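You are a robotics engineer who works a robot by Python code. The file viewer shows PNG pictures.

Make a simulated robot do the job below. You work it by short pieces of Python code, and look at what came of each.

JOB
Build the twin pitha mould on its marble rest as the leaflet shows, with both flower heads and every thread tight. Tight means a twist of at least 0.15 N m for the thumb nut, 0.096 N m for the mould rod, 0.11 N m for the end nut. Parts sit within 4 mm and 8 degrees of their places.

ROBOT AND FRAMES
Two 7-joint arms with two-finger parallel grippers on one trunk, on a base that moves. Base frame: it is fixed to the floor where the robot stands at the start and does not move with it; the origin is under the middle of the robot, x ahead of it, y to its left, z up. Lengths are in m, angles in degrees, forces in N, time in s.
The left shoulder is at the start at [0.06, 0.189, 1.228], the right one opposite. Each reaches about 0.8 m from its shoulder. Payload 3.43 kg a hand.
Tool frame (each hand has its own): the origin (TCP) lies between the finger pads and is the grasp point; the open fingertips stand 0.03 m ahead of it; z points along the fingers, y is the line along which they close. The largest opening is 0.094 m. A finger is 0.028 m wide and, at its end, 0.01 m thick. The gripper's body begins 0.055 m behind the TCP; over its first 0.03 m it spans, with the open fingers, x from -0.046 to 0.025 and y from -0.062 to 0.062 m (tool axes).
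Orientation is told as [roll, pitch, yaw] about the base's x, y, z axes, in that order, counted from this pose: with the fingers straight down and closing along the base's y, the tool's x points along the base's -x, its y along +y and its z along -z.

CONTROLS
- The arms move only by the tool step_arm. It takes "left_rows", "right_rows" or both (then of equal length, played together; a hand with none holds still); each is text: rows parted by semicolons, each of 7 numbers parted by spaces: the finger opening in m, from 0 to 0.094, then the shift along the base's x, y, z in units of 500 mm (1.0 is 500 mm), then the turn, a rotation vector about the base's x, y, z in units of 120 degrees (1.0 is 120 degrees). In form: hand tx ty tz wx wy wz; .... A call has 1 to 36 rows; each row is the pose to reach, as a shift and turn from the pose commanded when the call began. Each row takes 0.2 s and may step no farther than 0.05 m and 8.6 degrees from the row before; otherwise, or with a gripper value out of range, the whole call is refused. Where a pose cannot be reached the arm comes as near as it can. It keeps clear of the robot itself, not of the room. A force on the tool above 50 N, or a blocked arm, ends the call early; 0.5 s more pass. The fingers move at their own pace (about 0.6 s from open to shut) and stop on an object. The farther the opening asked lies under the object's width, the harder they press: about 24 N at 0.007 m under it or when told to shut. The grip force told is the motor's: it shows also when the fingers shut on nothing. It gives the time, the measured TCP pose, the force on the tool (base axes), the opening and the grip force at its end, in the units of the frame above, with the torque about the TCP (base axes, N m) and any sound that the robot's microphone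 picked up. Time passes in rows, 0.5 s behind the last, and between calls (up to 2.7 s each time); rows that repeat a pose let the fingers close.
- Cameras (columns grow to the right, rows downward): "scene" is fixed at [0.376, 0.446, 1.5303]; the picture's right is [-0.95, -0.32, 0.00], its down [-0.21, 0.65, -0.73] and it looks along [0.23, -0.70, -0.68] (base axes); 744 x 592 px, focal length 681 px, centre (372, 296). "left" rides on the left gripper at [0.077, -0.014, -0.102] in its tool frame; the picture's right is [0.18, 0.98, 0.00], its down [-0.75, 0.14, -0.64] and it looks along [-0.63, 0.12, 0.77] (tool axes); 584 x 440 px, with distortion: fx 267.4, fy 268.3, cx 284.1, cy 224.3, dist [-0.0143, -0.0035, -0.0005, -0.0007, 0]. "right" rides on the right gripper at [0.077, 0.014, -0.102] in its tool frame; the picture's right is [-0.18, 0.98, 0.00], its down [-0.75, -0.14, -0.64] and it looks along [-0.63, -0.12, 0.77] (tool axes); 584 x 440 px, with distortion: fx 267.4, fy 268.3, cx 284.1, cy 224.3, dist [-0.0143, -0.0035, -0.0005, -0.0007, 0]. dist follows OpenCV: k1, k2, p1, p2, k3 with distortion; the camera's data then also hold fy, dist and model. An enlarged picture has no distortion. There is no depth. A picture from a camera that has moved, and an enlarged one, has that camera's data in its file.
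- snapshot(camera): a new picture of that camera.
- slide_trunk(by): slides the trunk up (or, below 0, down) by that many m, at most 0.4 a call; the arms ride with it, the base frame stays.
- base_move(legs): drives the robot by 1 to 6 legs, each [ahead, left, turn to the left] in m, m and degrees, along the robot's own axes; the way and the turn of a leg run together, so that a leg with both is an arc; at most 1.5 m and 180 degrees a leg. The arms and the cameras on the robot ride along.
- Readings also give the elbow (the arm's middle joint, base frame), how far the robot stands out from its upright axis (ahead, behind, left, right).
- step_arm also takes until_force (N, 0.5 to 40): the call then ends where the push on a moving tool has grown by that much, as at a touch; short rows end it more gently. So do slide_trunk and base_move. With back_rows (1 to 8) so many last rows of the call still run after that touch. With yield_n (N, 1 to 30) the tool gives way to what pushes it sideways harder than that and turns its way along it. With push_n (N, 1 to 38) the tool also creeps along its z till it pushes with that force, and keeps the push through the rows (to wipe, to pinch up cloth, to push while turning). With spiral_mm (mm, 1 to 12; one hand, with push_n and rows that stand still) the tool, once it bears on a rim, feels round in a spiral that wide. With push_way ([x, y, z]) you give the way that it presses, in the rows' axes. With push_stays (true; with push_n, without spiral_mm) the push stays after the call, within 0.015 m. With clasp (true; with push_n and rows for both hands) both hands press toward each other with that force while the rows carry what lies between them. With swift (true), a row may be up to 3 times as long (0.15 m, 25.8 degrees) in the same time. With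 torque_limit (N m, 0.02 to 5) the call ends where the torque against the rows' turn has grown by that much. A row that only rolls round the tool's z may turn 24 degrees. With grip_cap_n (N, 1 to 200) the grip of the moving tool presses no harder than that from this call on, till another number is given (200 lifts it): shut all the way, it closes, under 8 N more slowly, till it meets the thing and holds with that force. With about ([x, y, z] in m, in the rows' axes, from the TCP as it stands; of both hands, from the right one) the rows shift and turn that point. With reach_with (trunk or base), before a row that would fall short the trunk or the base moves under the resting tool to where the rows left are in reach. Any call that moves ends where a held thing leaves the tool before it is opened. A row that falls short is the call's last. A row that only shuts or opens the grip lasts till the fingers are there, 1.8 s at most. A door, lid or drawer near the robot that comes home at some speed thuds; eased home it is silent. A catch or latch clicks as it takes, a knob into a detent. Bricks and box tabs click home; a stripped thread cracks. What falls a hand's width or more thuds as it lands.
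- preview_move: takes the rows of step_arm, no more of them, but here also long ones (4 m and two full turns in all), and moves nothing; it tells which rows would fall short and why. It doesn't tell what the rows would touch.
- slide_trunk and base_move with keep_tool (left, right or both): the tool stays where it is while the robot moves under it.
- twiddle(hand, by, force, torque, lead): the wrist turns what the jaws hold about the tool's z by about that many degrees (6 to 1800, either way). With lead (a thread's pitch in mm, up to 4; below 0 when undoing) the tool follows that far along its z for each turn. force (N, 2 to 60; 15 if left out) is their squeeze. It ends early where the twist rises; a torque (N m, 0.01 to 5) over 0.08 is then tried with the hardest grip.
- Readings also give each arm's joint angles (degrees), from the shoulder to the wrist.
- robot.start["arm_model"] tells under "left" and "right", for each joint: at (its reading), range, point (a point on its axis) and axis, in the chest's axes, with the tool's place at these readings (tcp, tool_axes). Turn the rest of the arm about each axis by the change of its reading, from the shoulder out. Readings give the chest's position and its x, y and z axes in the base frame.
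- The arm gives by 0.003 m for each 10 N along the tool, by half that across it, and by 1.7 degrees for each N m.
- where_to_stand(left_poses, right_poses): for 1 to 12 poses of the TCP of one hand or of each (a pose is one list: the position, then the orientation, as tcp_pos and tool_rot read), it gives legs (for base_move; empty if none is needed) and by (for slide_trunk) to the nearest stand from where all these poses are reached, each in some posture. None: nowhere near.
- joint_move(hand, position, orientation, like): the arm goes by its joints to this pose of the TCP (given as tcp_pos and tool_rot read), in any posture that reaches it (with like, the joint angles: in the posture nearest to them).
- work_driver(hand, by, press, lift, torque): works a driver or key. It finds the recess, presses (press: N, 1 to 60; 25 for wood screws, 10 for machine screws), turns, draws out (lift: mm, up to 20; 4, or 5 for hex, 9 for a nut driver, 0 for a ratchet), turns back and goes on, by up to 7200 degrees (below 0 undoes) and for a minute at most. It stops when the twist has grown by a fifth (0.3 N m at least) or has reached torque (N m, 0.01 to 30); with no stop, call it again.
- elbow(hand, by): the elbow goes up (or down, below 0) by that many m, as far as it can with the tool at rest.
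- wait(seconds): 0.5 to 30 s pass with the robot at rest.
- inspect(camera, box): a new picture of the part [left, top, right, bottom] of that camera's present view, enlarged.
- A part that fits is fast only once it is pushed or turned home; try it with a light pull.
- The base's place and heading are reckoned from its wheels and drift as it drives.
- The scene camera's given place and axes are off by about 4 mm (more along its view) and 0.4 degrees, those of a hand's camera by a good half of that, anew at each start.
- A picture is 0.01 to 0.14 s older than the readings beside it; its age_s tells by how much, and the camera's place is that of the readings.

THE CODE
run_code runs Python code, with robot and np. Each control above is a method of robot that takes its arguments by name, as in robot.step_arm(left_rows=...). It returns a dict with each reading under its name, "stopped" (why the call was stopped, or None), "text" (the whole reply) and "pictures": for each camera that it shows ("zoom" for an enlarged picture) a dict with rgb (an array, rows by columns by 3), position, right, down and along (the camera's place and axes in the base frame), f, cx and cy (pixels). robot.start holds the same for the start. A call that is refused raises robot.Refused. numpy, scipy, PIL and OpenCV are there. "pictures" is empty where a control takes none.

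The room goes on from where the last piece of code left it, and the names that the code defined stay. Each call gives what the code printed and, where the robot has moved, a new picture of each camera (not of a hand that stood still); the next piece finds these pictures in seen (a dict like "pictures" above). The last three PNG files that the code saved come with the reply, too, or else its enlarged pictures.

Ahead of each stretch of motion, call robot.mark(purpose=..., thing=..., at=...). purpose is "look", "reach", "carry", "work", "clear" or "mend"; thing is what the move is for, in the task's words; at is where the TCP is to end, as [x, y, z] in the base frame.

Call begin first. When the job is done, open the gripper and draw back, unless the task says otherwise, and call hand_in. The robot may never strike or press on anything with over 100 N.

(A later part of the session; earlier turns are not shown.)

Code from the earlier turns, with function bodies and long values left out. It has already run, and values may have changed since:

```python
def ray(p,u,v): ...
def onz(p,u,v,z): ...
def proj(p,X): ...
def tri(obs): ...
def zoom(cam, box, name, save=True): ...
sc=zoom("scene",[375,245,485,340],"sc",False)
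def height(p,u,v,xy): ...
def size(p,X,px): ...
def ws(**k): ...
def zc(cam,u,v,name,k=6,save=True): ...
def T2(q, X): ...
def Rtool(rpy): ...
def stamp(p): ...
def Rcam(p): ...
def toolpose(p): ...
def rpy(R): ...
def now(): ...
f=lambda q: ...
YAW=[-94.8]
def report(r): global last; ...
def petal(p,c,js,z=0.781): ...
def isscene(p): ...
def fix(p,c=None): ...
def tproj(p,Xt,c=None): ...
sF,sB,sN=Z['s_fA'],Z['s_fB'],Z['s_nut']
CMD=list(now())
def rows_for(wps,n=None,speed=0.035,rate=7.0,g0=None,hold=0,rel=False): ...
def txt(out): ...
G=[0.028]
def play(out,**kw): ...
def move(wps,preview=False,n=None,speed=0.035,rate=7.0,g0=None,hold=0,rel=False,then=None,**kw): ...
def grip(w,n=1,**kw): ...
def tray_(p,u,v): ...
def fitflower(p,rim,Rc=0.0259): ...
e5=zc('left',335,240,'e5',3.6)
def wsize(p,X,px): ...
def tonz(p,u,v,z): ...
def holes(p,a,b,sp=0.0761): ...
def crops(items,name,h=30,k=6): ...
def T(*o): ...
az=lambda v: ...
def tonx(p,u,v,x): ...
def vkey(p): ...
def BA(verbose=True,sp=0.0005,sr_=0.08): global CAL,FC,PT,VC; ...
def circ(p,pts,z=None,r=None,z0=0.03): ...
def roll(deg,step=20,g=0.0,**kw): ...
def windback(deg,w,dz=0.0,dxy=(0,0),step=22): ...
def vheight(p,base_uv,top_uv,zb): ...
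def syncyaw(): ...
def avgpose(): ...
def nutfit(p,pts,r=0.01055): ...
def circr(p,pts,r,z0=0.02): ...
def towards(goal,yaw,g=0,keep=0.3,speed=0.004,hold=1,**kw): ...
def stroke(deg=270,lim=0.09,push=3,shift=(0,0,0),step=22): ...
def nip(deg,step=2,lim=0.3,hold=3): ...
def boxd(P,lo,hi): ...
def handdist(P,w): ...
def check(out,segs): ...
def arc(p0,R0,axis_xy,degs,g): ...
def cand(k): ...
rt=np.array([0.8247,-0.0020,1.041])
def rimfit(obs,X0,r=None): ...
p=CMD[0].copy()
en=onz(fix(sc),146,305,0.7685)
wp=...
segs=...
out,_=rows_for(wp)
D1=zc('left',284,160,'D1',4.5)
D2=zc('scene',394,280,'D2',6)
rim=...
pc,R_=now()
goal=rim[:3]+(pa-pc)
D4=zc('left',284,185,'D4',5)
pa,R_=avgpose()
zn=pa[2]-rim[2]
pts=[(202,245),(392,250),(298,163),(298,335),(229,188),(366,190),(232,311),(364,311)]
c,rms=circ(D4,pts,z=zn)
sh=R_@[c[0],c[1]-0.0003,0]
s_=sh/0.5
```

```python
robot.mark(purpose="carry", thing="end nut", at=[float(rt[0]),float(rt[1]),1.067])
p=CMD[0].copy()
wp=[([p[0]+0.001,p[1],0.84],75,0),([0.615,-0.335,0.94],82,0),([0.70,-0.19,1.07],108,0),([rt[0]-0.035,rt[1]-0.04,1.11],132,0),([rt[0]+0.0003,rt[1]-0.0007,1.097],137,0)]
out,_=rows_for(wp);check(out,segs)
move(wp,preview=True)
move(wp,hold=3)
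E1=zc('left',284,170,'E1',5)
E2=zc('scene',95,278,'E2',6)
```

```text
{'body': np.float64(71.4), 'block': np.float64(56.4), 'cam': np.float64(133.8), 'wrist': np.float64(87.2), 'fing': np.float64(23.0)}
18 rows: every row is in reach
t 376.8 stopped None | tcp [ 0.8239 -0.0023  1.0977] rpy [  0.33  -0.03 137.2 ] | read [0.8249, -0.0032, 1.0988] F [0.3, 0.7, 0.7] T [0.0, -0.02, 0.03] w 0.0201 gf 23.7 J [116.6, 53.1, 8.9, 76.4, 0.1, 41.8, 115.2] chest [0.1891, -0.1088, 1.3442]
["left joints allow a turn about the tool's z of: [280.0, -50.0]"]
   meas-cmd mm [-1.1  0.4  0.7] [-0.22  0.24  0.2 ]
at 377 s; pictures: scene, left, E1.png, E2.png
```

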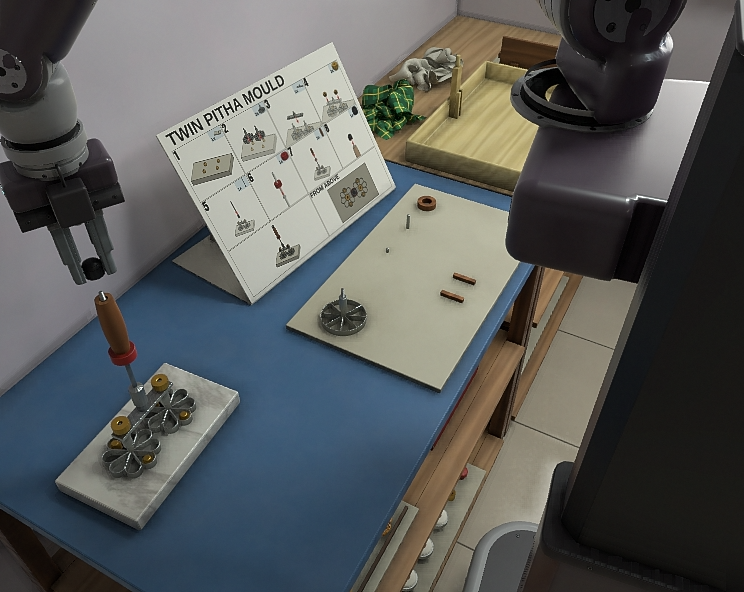

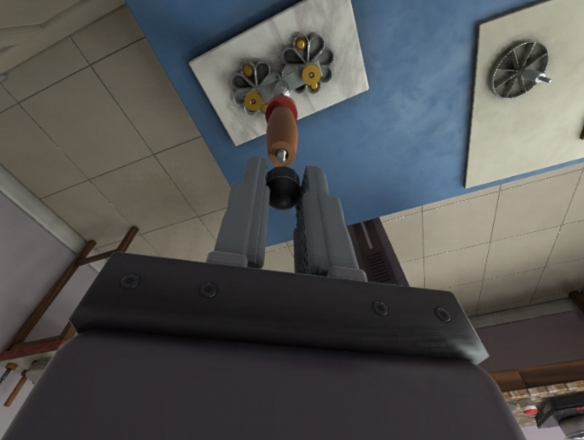

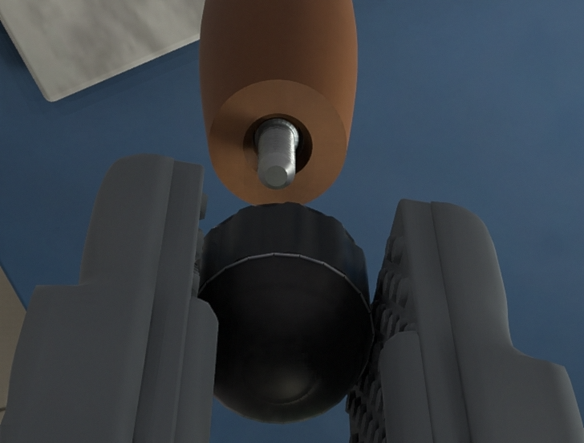

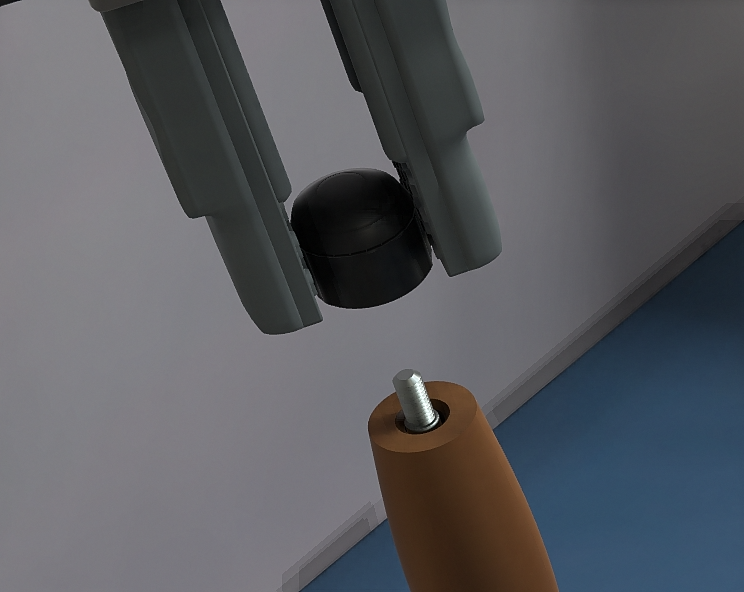

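```python
tp=T((E1,275.5,177),(E2,406,374))
nb=rimfit([(E1,278,203),(E1,240,211),(E1,320,212),(E1,350,236),(E1,208,232),(E2,353,308),(E2,330,305),(E2,318,297),(E2,385,303),(E2,412,290),(E2,431,267)],tp+[0,0,0.023])
nu=rimfit([(E1,278,254),(E1,230,267),(E1,330,267),(E1,360,295),(E1,278,424),(E2,330,256),(E2,370,248),(E2,400,232)],tp+[0,0,0.035])
pc,R_=now();print('in tool',R_.T@(nb[:3]-pc)*1e3,R_.T@(nu[:3]-pc)*1e3)
d=tp-np.r_[(nb[:2]+nu[:2])/2,nb[2]];print(d*1e3)
if np.linalg.norm(d[:2])<0.004:
    pa,_=avgpose();goal=pa+np.r_[d[:2],d[2]+0.004]
    towards(goal,137)
    E3=zc('left',284,170,'E3',5)
    E4=zc('scene',95,278,'E4',6)
```

```text
[ 0.8245 -0.0022  1.041 ] [0.1, 0.1]
rim [ 0.8236 -0.0021  1.0661  0.0103] rms 0.10524767068083095
rim [ 0.8236 -0.002   1.0788  0.0109] rms 0.13939101289428615
in tool [-0.3434 -0.1044 31.6053] [-0.4249 -0.1923 18.9613]
[  0.9204  -0.2015 -25.1111]
t 378.5 stopped None | tcp [ 0.8275 -0.0019  1.0776] rpy [  0.33  -0.07 137.21] | read [0.8268, -0.0015, 1.0799] F [0.5, -0.4, 0.4] T [-0.02, 0.02, 0.01] w 0.0201 gf 24.0 J [116.5, 55.7, 9.3, 74.7, 0.1, 40.5, 115.2] chest [0.1892, -0.1088, 1.3442]
["left joints allow a turn about the tool's z of: [280.0, -50.0]"]
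   meas-cmd mm [2.  1.1 0.8] [-0.2   0.28  0.21]
at 379 s; pictures: scene, left, E3.png, E4.png
```

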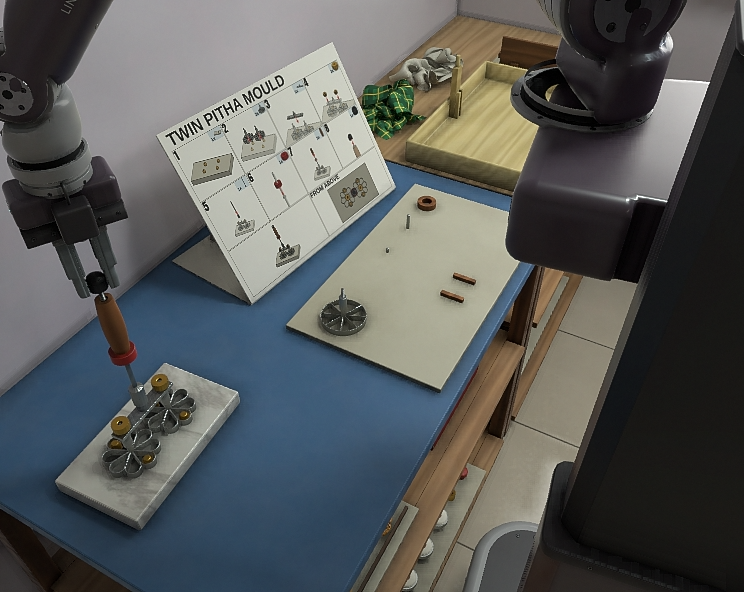

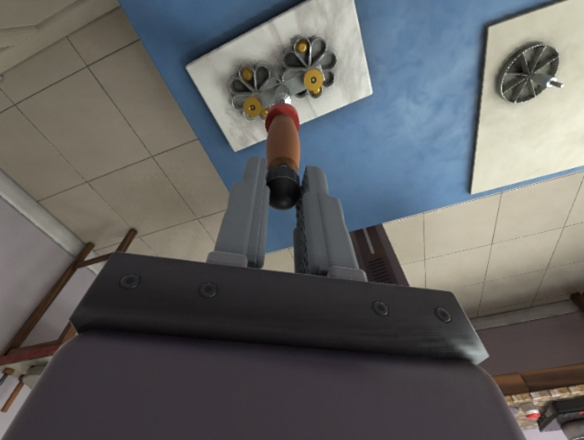

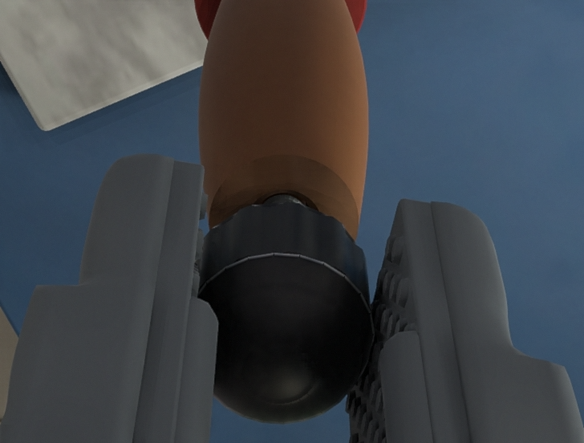

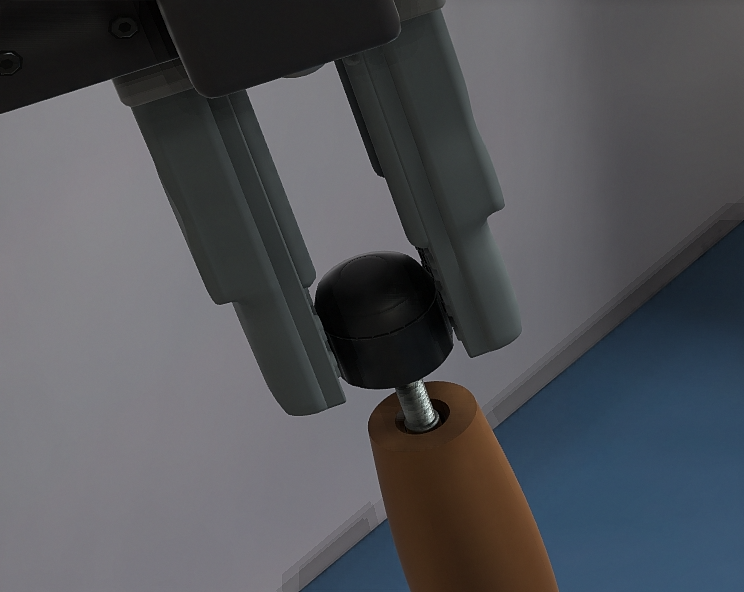

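```python
nb2=rimfit([(E3,278,203),(E3,240,211),(E3,320,212),(E3,350,236),(E3,208,232)]+[(E4,u+22,v+81) for u,v in [(353,308),(330,305),(318,297),(385,303),(412,290),(431,267)]],tp+[0,0,0.005],r=nb[3])
ha=T((E1,278,80),(E2,416,384));hb=T((E3,285,156),(E2,416,384))
d=(tp-ha)-(nb2-hb);print(d*1e3)
if np.linalg.norm(d[:2])<0.003:
    p=CMD[0].copy();dd=d[:2]*0.8
    r=move([(p+np.r_[dd,-0.004],137,0),(p+np.r_[dd,d[2]-0.011],137,0)],speed=0.002,until_force=3)
    E5=zc('left',284,170,'E5',5)
    E6=zc('scene',95,278,'E6',6)
```

```text
rim [ 0.8264 -0.0025  1.0457] rms 0.6194119355794488
    [ 0.8309 -0.0083  1.0309] [1.46, 1.46]
    [ 0.8321 -0.0084  1.03  ] [2.32, 2.32]
[-0.6655  0.1783 -5.6231]
t 380.6 stopped stopped in row 8 (left hand): the force on the tool changed by as much as was asked; the commanded pose now lies on the row's line, as far along as the tool got | tcp [ 0.8271 -0.0017  1.0667] rpy [  0.31   0.05 137.2 ] | read [0.8253, -0.0018, 1.0679] F [-0.3, 0.9, 0.7] T [-0.02, -0.05, -0.02] w 0.0201 gf 23.8 J [116.6, 57.1, 9.8, 74.0, 0.2, 39.2, 115.2] chest [0.1892, -0.1088, 1.3442]
["left joints allow a turn about the tool's z of: [280.0, -50.0]", "stopped in row 8 (left hand): the force on the tool changed by as much as was asked; the commanded pose now lies on the row's line, as far along as the tool got"]
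   meas-cmd mm [0. 0. 0.] [0. 0. 0.]
at 381 s; pictures: scene, left, E5.png, E6.png
```

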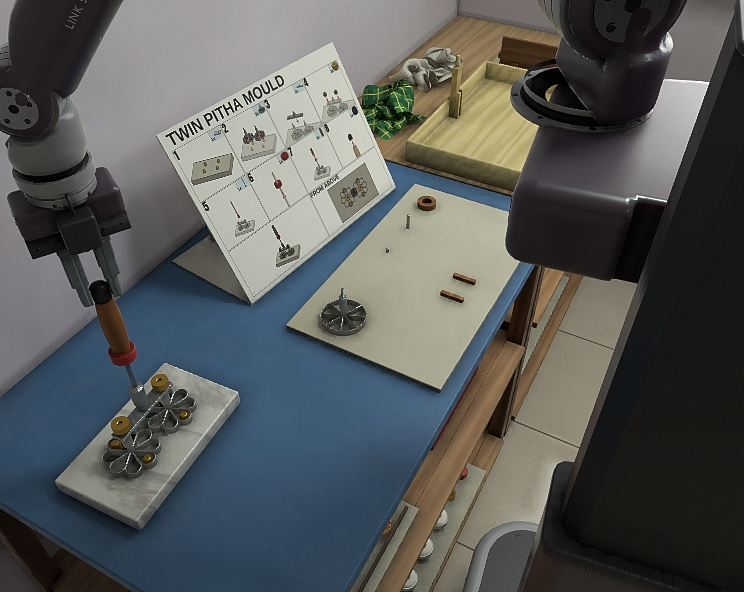

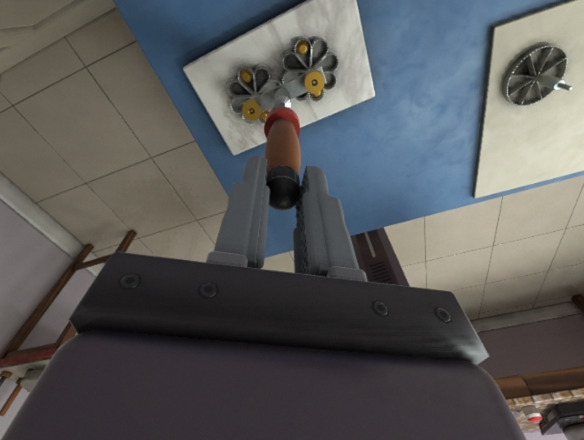

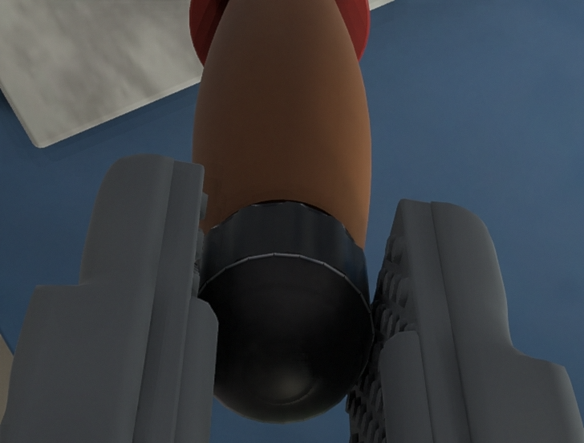

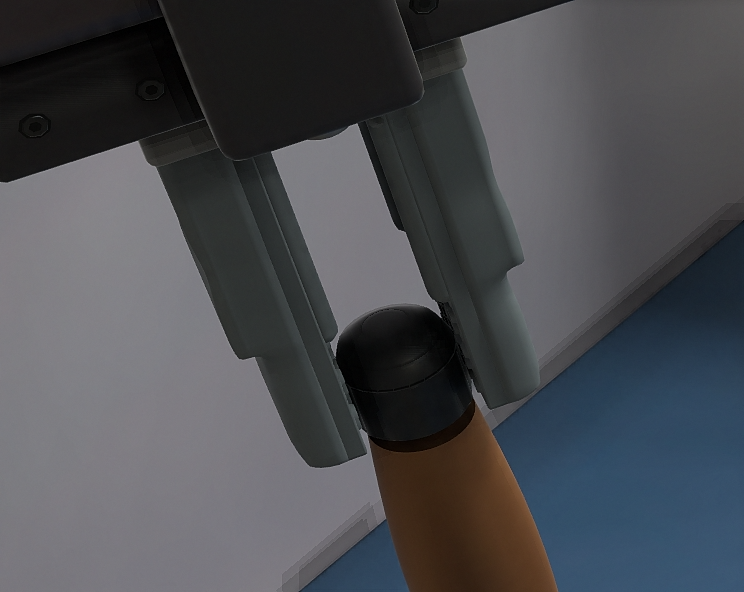

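```python
p=CMD[0]
robot.mark(purpose="work", thing="end nut", at=[float(p[0]),float(p[1]),float(p[2]-0.003)])
r=roll(270,step=20,push_n=4,torque_limit=0.08)
if not r['stopped']:
    windback(280,0.029,dz=0.001,dxy=(-0.0004,-0.0002))
E7=zc('left',284,170,'E7',5)
E8=zc('scene',95,278,'E8',6)
```

```text
t 383.9 stopped None | tcp [ 0.8255 -0.0019  1.0659] rpy [   0.04   -0.13 -133.08] | read [0.8261, -0.001, 1.0649] F [-0.7, 0.8, 4.1] T [-0.05, 0.03, -0.02] w 0.0201 gf 23.9 J [116.6, 56.0, 12.8, 71.7, 0.0, 39.6, -155.1] chest [0.1879, -0.1086, 1.3447]
["left joints allow a turn about the tool's z of: [10.0, -320.0]"]
   meas-cmd mm [0. 0. 0.] [0. 0. 0.]
t 388.5 stopped None | tcp [ 0.8249 -0.0013  1.0651] rpy [  0.21  -0.   147.3 ] | read [0.8244, -0.001, 1.067] F [0.4, -0.8, 0.3] T [0.03, 0.0, 0.0] w 0.0291 gf 0.1 J [116.7, 54.7, 15.5, 70.1, 0.3, 39.9, 125.0] chest [0.1878, -0.1086, 1.3443]
["left joints allow a turn about the tool's z of: [290.0, -40.0]"]
   meas-cmd mm [-0.2  0.8 -1.8] [-0.21 -0.01  0.37]
at 388 s; pictures: scene, left, E7.png, E8.png
```

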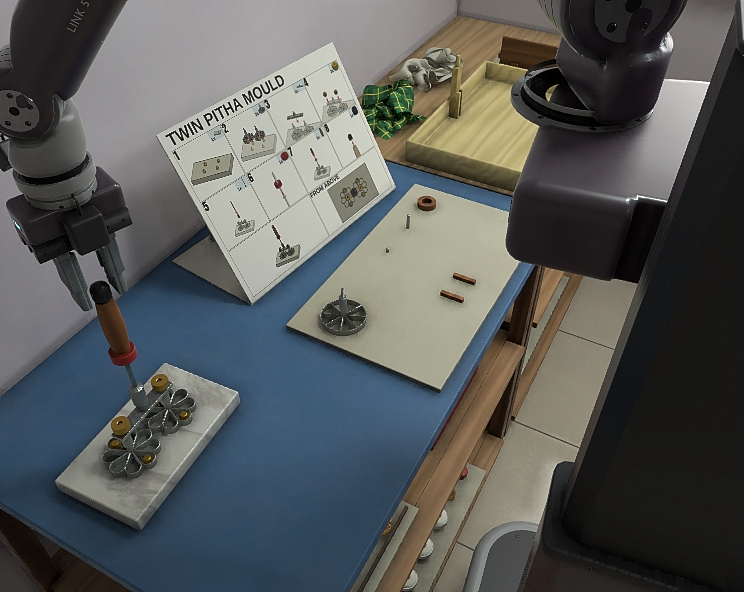

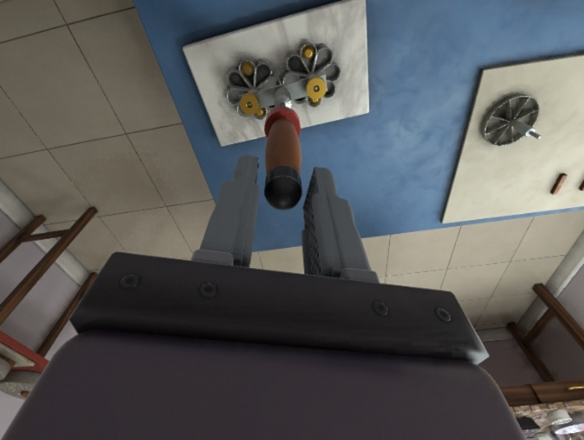

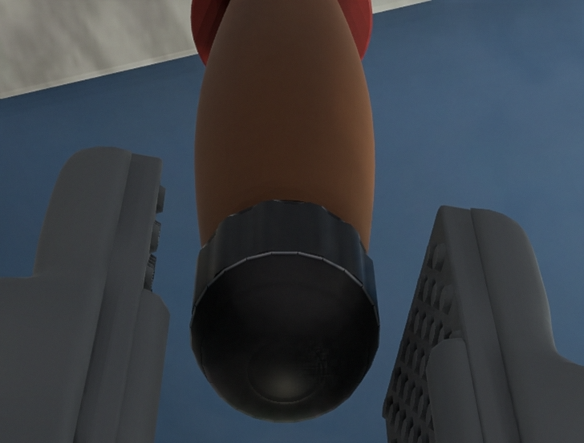

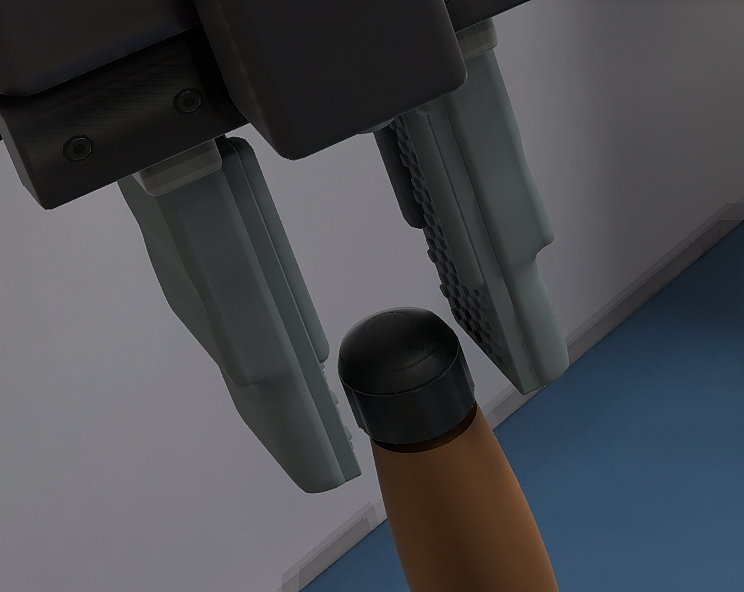

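```python
R_=now()[1];pics=[E6,E8]
for i in range(3):
    r=stroke(deg=280,step=20,lim=0.08,shift=tuple(R_[:,1]*0.0005*(i==0)))
    if r['stopped']: break
    windback(280,0.029,dz=0.0009)
    pics.append(zc('scene',95,278,'F%d'%i,6,False))
crops([(p_,420,420) for p_ in pics],'cr',h=70,k=2)
E9=zc('left',284,170,'E9',5)
```

```text
t 389.1 stopped None | tcp [ 0.827  -0.0017  1.0659] rpy [  0.33  -0.   147.2 ] | read [0.825, -0.0023, 1.0658] F [0.0, 0.1, -0.9] T [0.07, -0.02, 0.0] w 0.0197 gf 23.6 J [116.6, 54.6, 15.5, 70.1, 0.2, 39.9, 125.1] chest [0.1879, -0.1084, 1.3443]
["left joints allow a turn about the tool's z of: [290.0, -40.0]"]
   meas-cmd mm [ 2.2  0.8 -1. ] [-0.31  0.05  0.27]
t 392.4 stopped None | tcp [ 0.826  -0.0024  1.064 ] rpy [   0.01   -0.02 -133.29] | read [0.8265, -0.0018, 1.0645] F [0.2, 0.8, 4.4] T [-0.1, 0.02, 0.0] w 0.0198 gf 23.5 J [116.5, 53.8, 17.5, 68.8, -0.1, 39.9, -155.1] chest [0.1874, -0.1083, 1.3443]
["left joints allow a turn about the tool's z of: [10.0, -320.0]"]
   meas-cmd mm [0. 0. 0.] [0. 0. 0.]
t 396.5 stopped None | tcp [ 0.8261 -0.0038  1.0649] rpy [  0.32   0.1  147.31] | read [0.8257, -0.0054, 1.0647] F [-0.2, 0.3, 0.0] T [0.0, 0.03, 0.0] w 0.0288 gf 0.1 J [116.5, 53.1, 19.1, 67.6, 0.2, 40.3, 125.2] chest [0.188, -0.1086, 1.3443]
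["left joints allow a turn about the tool's z of: [290.0, -40.0]"]
   meas-cmd mm [ 0.2 -1.5  0. ] [-0.32  0.07  0.59]
t 397.1 stopped None | tcp [ 0.8264 -0.0034  1.0647] rpy [  0.34   0.11 147.27] | read [0.8261, -0.005, 1.0645] F [0.7, 1.2, 0.5] T [-0.01, -0.02, 0.06] w 0.0201 gf 23.7 J [116.5, 53.2, 19.0, 67.5, 0.3, 40.4, 125.1] chest [0.1881, -0.1085, 1.3443]
["left joints allow a turn about the tool's z of: [290.0, -40.0]"]
   meas-cmd mm [ 0.5 -1.1 -0.2] [-0.35  0.07  0.55]
t 400.4 stopped None | tcp [ 0.826  -0.0045  1.0642] rpy [  -0.12   -0.17 -132.91] | read [0.8258, -0.0051, 1.0642] F [-0.2, 1.4, 2.7] T [0.02, 0.0, -0.02] w 0.0201 gf 23.7 J [116.4, 52.7, 20.1, 66.7, -0.2, 40.5, -154.5] chest [0.1877, -0.1083, 1.3443]
["left joints allow a turn about the tool's z of: [10.0, -320.0]"]
   meas-cmd mm [0. 0. 0.] [0. 0. 0.]
t 404.2 stopped None | tcp [ 0.8259 -0.0036  1.0631] rpy [  0.35  -0.19 147.43] | read [0.8256, -0.0029, 1.0632] F [-0.2, 0.4, -0.2] T [0.02, -0.03, 0.01] w 0.029 gf 0.0 J [116.5, 52.4, 21.2, 65.7, 0.1, 41.0, 125.5] chest [0.188, -0.1086, 1.3443]
["left joints allow a turn about the tool's z of: [290.0, -40.0]"]
   meas-cmd mm [-0.1  0.9 -1.9] [-0.39  0.28  0.34]
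t 404.7 stopped None | tcp [ 0.827  -0.0019  1.0638] rpy [  0.31  -0.01 147.  ] | read [0.826, -0.0024, 1.0631] F [-0.3, 0.3, -0.2] T [-0.03, 0.0, -0.02] w 0.02 gf 24.0 J [116.5, 52.4, 21.2, 65.7, 0.2, 40.9, 125.1] chest [0.188, -0.1084, 1.3443]
["left joints allow a turn about the tool's z of: [290.0, -40.0]"]
   meas-cmd mm [ 1.   2.5 -1.3] [-0.45  0.11 -0.09]
t 408.0 stopped None | tcp [ 0.826  -0.0044  1.0628] rpy [  -0.27   -0.06 -133.16] | read [0.8257, -0.0029, 1.0627] F [0.5, 2.2, 2.2] T [0.04, 0.03, 0.04] w 0.02 gf 24.6 J [116.3, 52.2, 21.8, 65.3, -0.4, 40.8, -154.5] chest [0.1877, -0.1083, 1.3443]
["left joints allow a turn about the tool's z of: [10.0, -320.0]"]
   meas-cmd mm [0. 0. 0.] [0. 0. 0.]
t 411.7 stopped None | tcp [ 0.8253 -0.0029  1.0622] rpy [  0.01   0.22 147.3 ] | read [0.824, -0.003, 1.0626] F [-0.6, -0.5, -0.5] T [-0.02, -0.01, -0.02] w 0.029 gf 0.1 J [116.5, 51.6, 22.8, 65.3, 0.2, 40.2, 125.2] chest [0.1879, -0.1086, 1.3443]
["left joints allow a turn about the tool's z of: [290.0, -40.0]"]
   meas-cmd mm [-0.7  1.5 -1.5] [-0.39 -0.08  0.46]
at 412 s; pictures: scene, left, cr.png, E9.png
```

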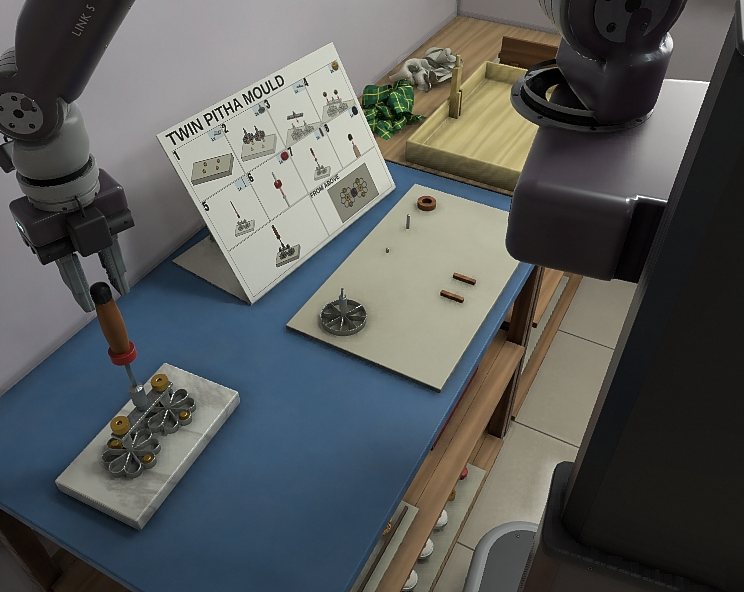

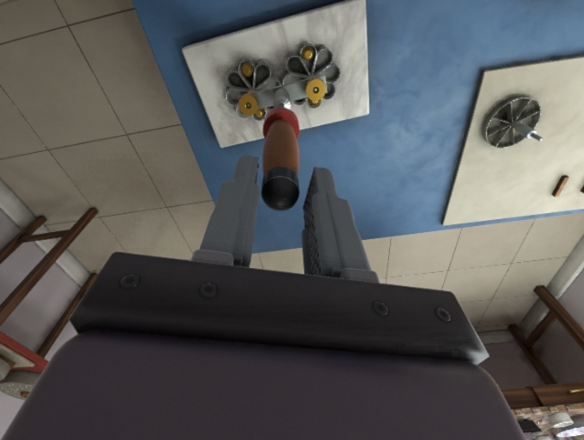

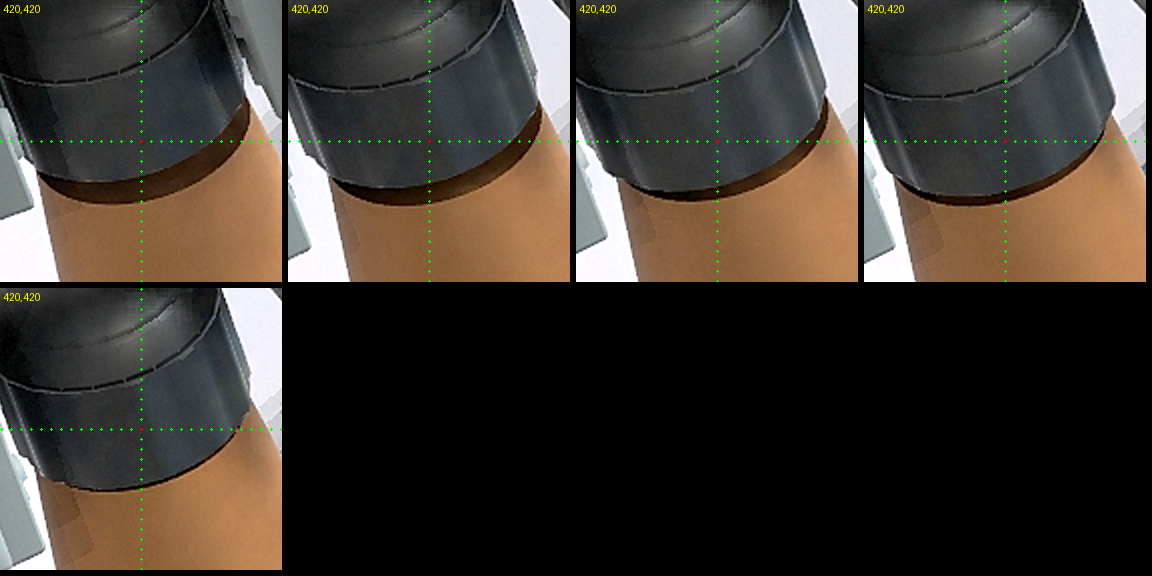

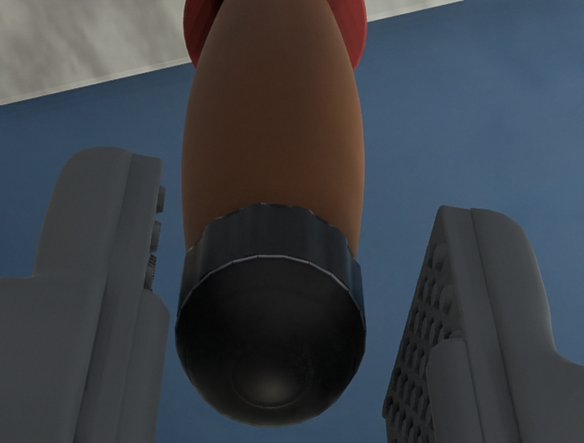

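```python
R_=now()[1]
r=stroke(deg=280,step=14,lim=0.08,shift=tuple(R_[:,1]*-0.0009))
if not r['stopped']:
    windback(220,0.029,dz=0.0009)
    F3=zc('left',284,170,'F3',5)
    r=stroke(deg=220,step=6,lim=0.10)
F4=zc('scene',95,278,'F4',6)
F5=zc('scene',140,420,'F5',5)
print(YAW)
```

```text
t 412.3 stopped None | tcp [ 0.8283 -0.0017  1.0634] rpy [  0.04   0.03 147.17] | read [0.827, -0.0021, 1.062] F [0.4, -1.1, -0.7] T [-0.01, 0.02, 0.02] w 0.0196 gf 24.1 J [116.6, 51.9, 22.5, 64.9, 0.2, 40.7, 125.0] chest [0.1879, -0.1088, 1.3443]
["left joints allow a turn about the tool's z of: [290.0, -40.0]"]
   meas-cmd mm [ 1.8  1.9 -0.3] [-0.31  0.09  0.33]
t 416.8 stopped None | tcp [ 0.826  -0.0022  1.0625] rpy [  -0.05   -0.06 -132.97] | read [0.8262, -0.0014, 1.0623] F [0.4, 0.1, 1.5] T [-0.02, -0.06, -0.03] w 0.0196 gf 24.0 J [116.6, 52.0, 22.9, 64.2, 0.1, 41.0, -155.0] chest [0.1875, -0.1086, 1.3443]
["left joints allow a turn about the tool's z of: [10.0, -320.0]"]
   meas-cmd mm [0. 0. 0.] [0. 0. 0.]
t 420.0 stopped None | tcp [ 0.8269 -0.0006  1.0611] rpy [ 0.01  0.12 87.34] | read [0.8258, -0.0009, 1.0626] F [-0.1, 0.5, 0.4] T [-0.01, 0.01, 0.0] w 0.0286 gf 0.1 J [116.8, 51.9, 23.1, 64.0, 0.2, 41.0, 65.1] chest [0.1878, -0.1086, 1.3443]
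["left joints allow a turn about the tool's z of: [230.0, -100.0]"]
   meas-cmd mm [ 0.9  1.5 -2.2] [-0.18  0.07  0.32]
t 420.6 stopped None | tcp [0.8265 0.0001 1.0623] rpy [-0.01  0.12 87.2 ] | read [0.8257, -0.0009, 1.0621] F [-0.1, 0.4, 1.3] T [-0.01, -0.1, 0.01] w 0.0199 gf 24.1 J [116.8, 51.9, 23.2, 64.0, 0.3, 41.0, 64.9] chest [0.1876, -0.1087, 1.3443]
["left joints allow a turn about the tool's z of: [230.0, -100.0]"]
   meas-cmd mm [ 0.5  2.3 -1. ] [-0.18  0.05  0.18]
Traceback (most recent call last):
  File "code122", line 7, in <module>
    r=stroke(deg=220,step=6,lim=0.10)
  File "code68", line 6, in stroke
    return roll(deg,step=step,push_n=push,torque_limit=lim)
  File "code57", line 7, in roll
    n=int(np.ceil(abs(deg)/step));return play([np.r_[g,0,0,0,0,0,-deg*(i+1)/n/120] for i in range(n)],**kw)
                                         ~~~~^^^^^^^^^^^^^^^^^^^^^^^^^^^^^^^^^^^^^^^^^^^^^^^^^^^^^^^^^^^^^^
  File "code21", line 38, in play
    r=robot.step_arm(left_rows=txt(out),**kw); G[0]=out[-1][0]
Refused: the rows must be a list of 1 to 36 entries
at 421 s; pictures: scene, left, F3.png
```

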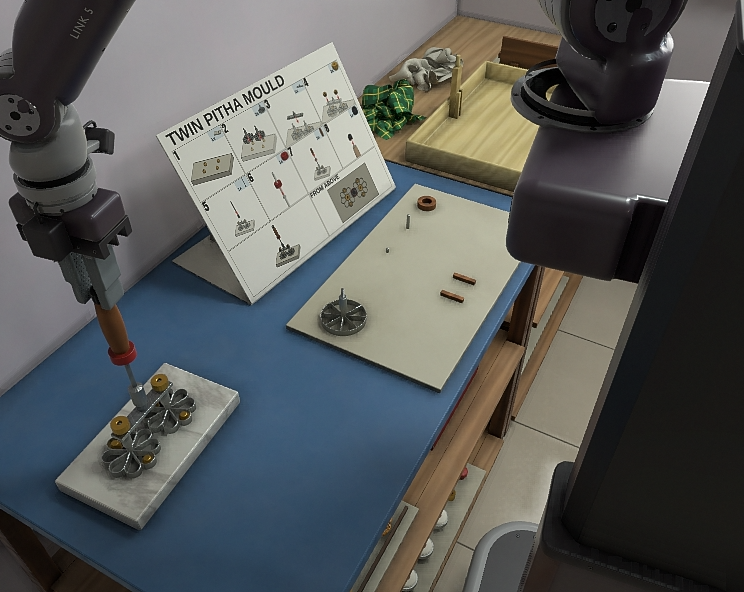

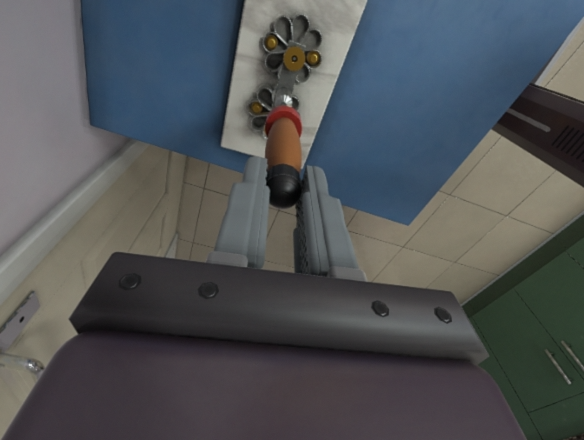

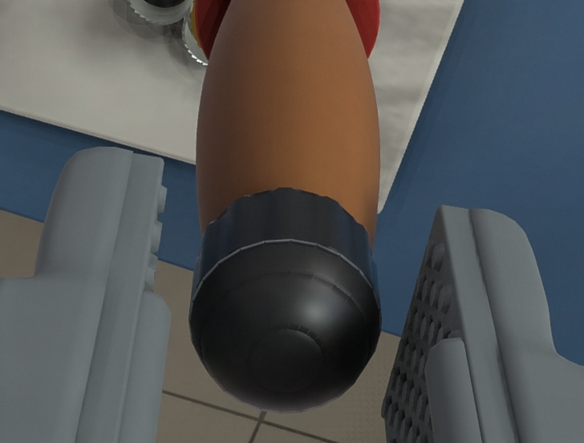

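```python
R_=now()[1];ab=R_@[0.0011,0,0];ab[2]=0
r=roll(210,step=6,push_n=3,torque_limit=0.10,about=[float(x) for x in ab])
F4=zc('left',284,170,'F4',5)
F5=zc('scene',140,420,'F5',5)
print(YAW)
```

```text
t 423.1 stopped stopped in row 9 (left hand): the torque grew by the amount asked; the commanded pose is now the measured one | tcp [ 0.8278 -0.0012  1.0613] rpy [ 0.04  0.19 37.87] | read [0.8266, -0.0008, 1.0619] F [-0.7, 0.0, 0.2] T [-0.03, 0.03, -0.08] w 0.0199 gf 24.0 J [116.6, 52.2, 23.0, 63.6, 0.1, 41.4, 15.9] chest [0.1879, -0.1087, 1.3443]
["left joints allow a turn about the tool's z of: [180.0, -150.0]", 'stopped in row 9 (left hand): the torque grew by the amount asked; the commanded pose is now the measured one']
   meas-cmd mm [0. 0. 0.] [0. 0. 0.]
[np.float64(37.87267720181974)]
at 423 s; pictures: scene, left, F4.png, F5.png
```

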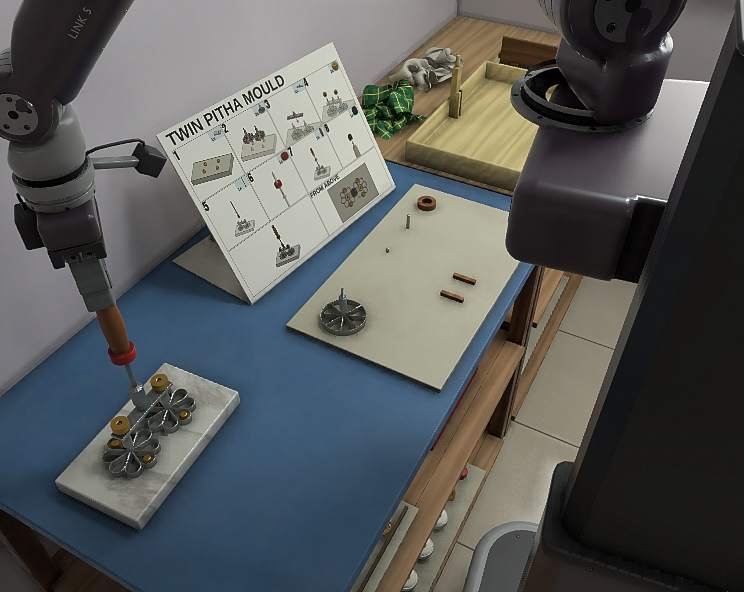

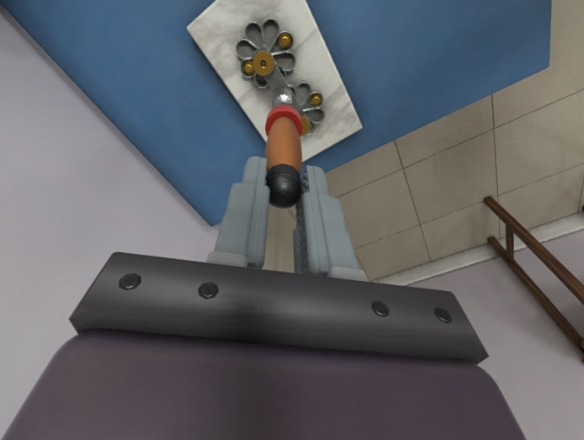

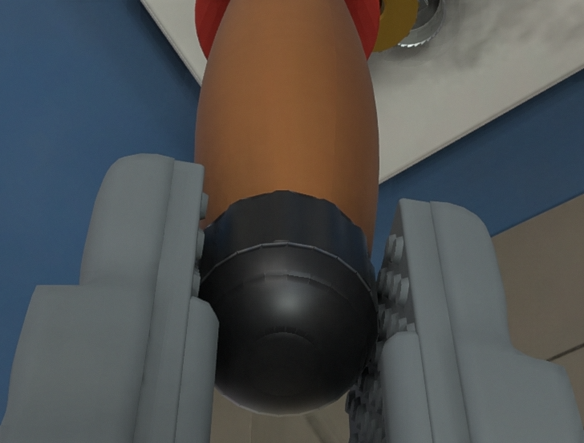

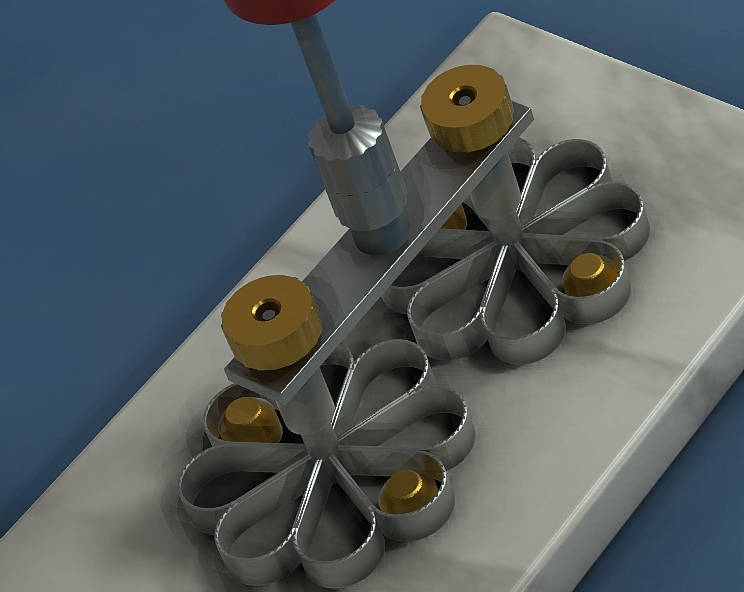

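```python
r=robot.twiddle(hand='left',by=90,force=24,torque=0.16,lead=0.8)
report(r);CMD[:]=avgpose();G[0]=r['left_gripper_width'];syncyaw()
G1=zc('left',284,170,'G1',5)
G2=zc('scene',140,420,'G2',5)
G3=zc('scene',108,310,'G3',5)
```

```text
t 433.1 stopped the twist at the wrist rose to the torque asked for | tcp [ 0.8279 -0.0009  1.0618] rpy [-0.1   0.57 17.43] | read [0.8268, -0.0005, 1.0624] F [0.4, -0.4, -0.6] T [0.0, -0.03, -0.01] w 0.032 gf 0.1 J [116.7, 52.4, 22.8, 63.3, 0.1, 42.0, -4.7] chest [0.188, -0.1086, 1.3443]
['fingers rolled: 17.0', 'strokes: 2', 'stopped: the twist at the wrist rose to the torque asked for']
at 433 s; pictures: scene, left, G1.png, G2.png, G3.png
```

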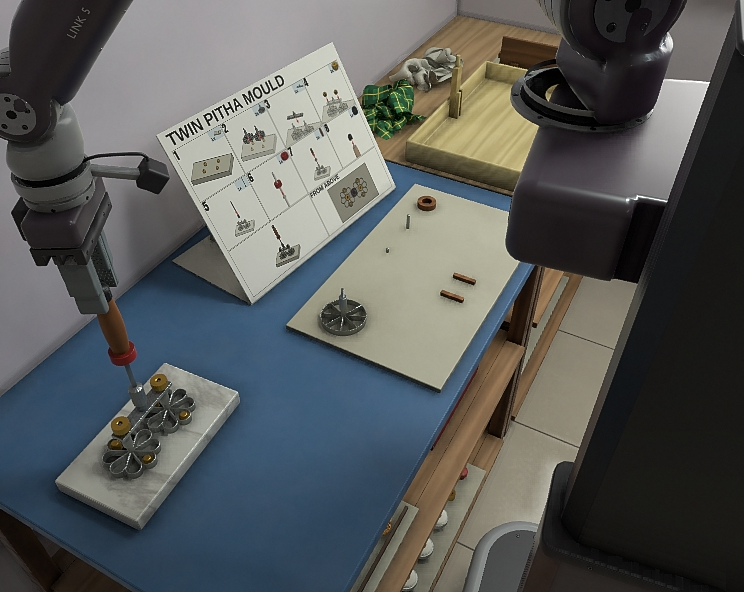

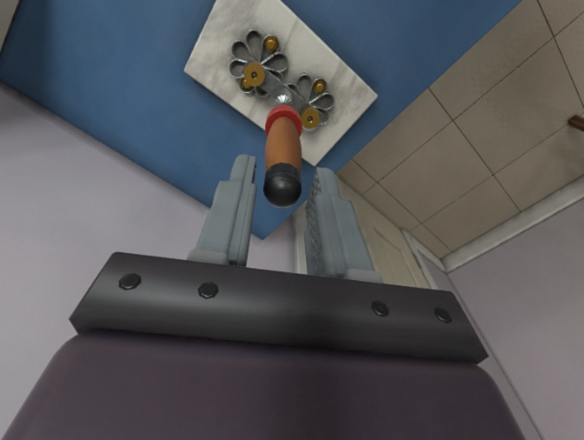

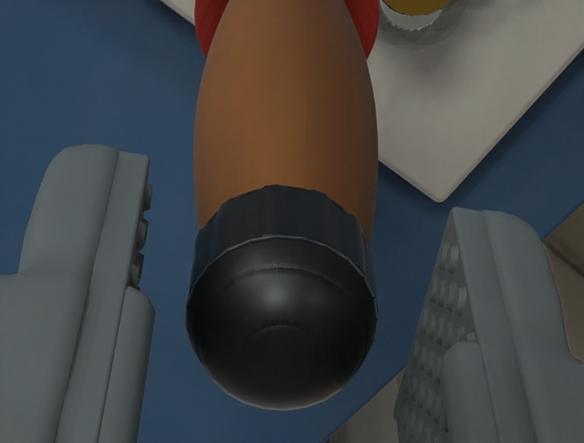

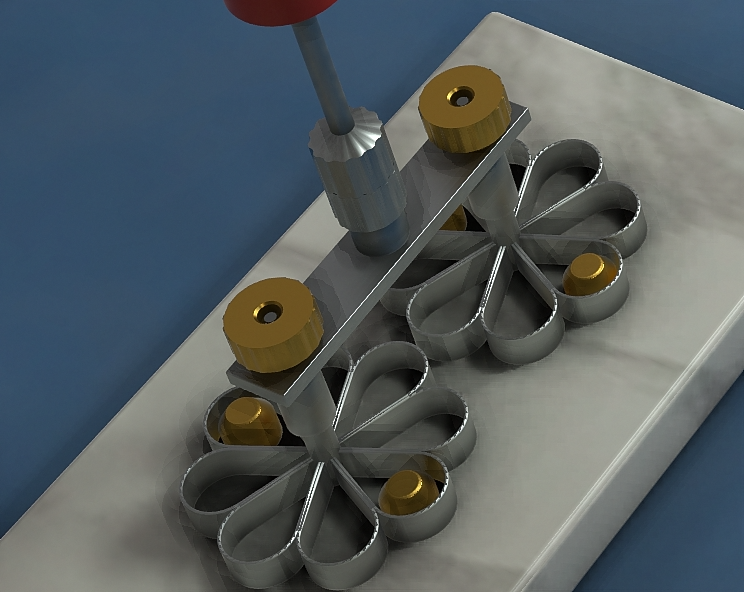

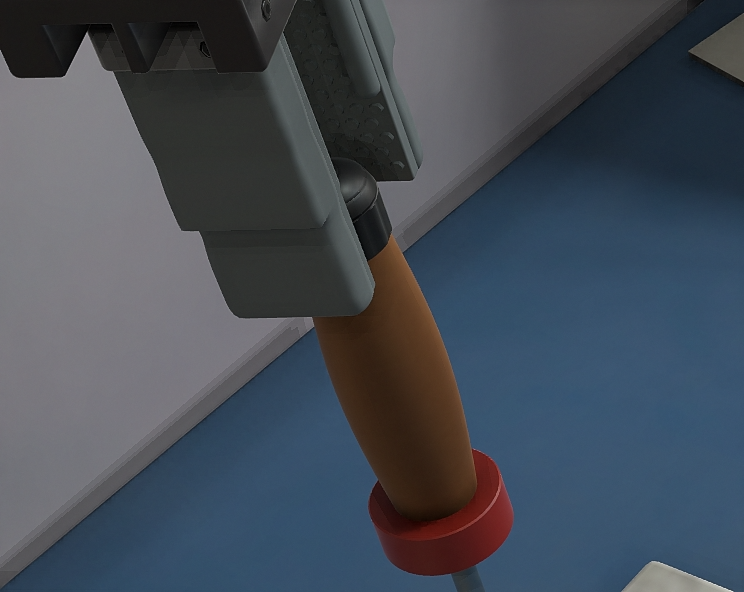

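```python
p=CMD[0].copy();y0=YAW[0]
robot.mark(purpose="clear", thing="twin pitha mould", at=[0.69,-0.12,1.13])
wp=[([p[0],p[1],1.095],y0,0.05),([p[0]-0.03,p[1]-0.025,1.125],y0,0.07),([0.69,-0.12,1.13],y0,0.09)]
segs=[(np.r_[0.826,-0.002,0.95],np.r_[0.826,-0.002,1.043],0.011)]
out,_=rows_for(wp,speed=0.025);check(out,segs)
move(wp,speed=0.025)
H1=zc('scene',135,385,'H1',2.8)
H2=zc('scene',146,432,'H2',6)
H3=zc('scene',110,325,'H3',6)
```

```text
{'body': np.float64(69.2), 'block': np.float64(74.9), 'cam': np.float64(102.8), 'wrist': np.float64(109.2), 'fing': np.float64(5.8)}
t 436.7 stopped None | tcp [ 0.6896 -0.1199  1.1301] rpy [ 0.1  -0.16 17.5 ] | read [0.6893, -0.1197, 1.1294] F [0.2, -0.1, 0.0] T [-0.03, -0.01, 0.02] w 0.0901 gf 0.1 J [106.2, 13.7, 38.1, 104.4, -0.1, 23.5, 6.1] chest [0.1867, -0.1092, 1.3439]
["left joints allow a turn about the tool's z of: [170.0, -160.0]"]
   meas-cmd mm [-0.4  0.1  0.1] [ 0.14 -0.12  0.08]
at 437 s; pictures: scene, left, H1.png, H2.png, H3.png
```

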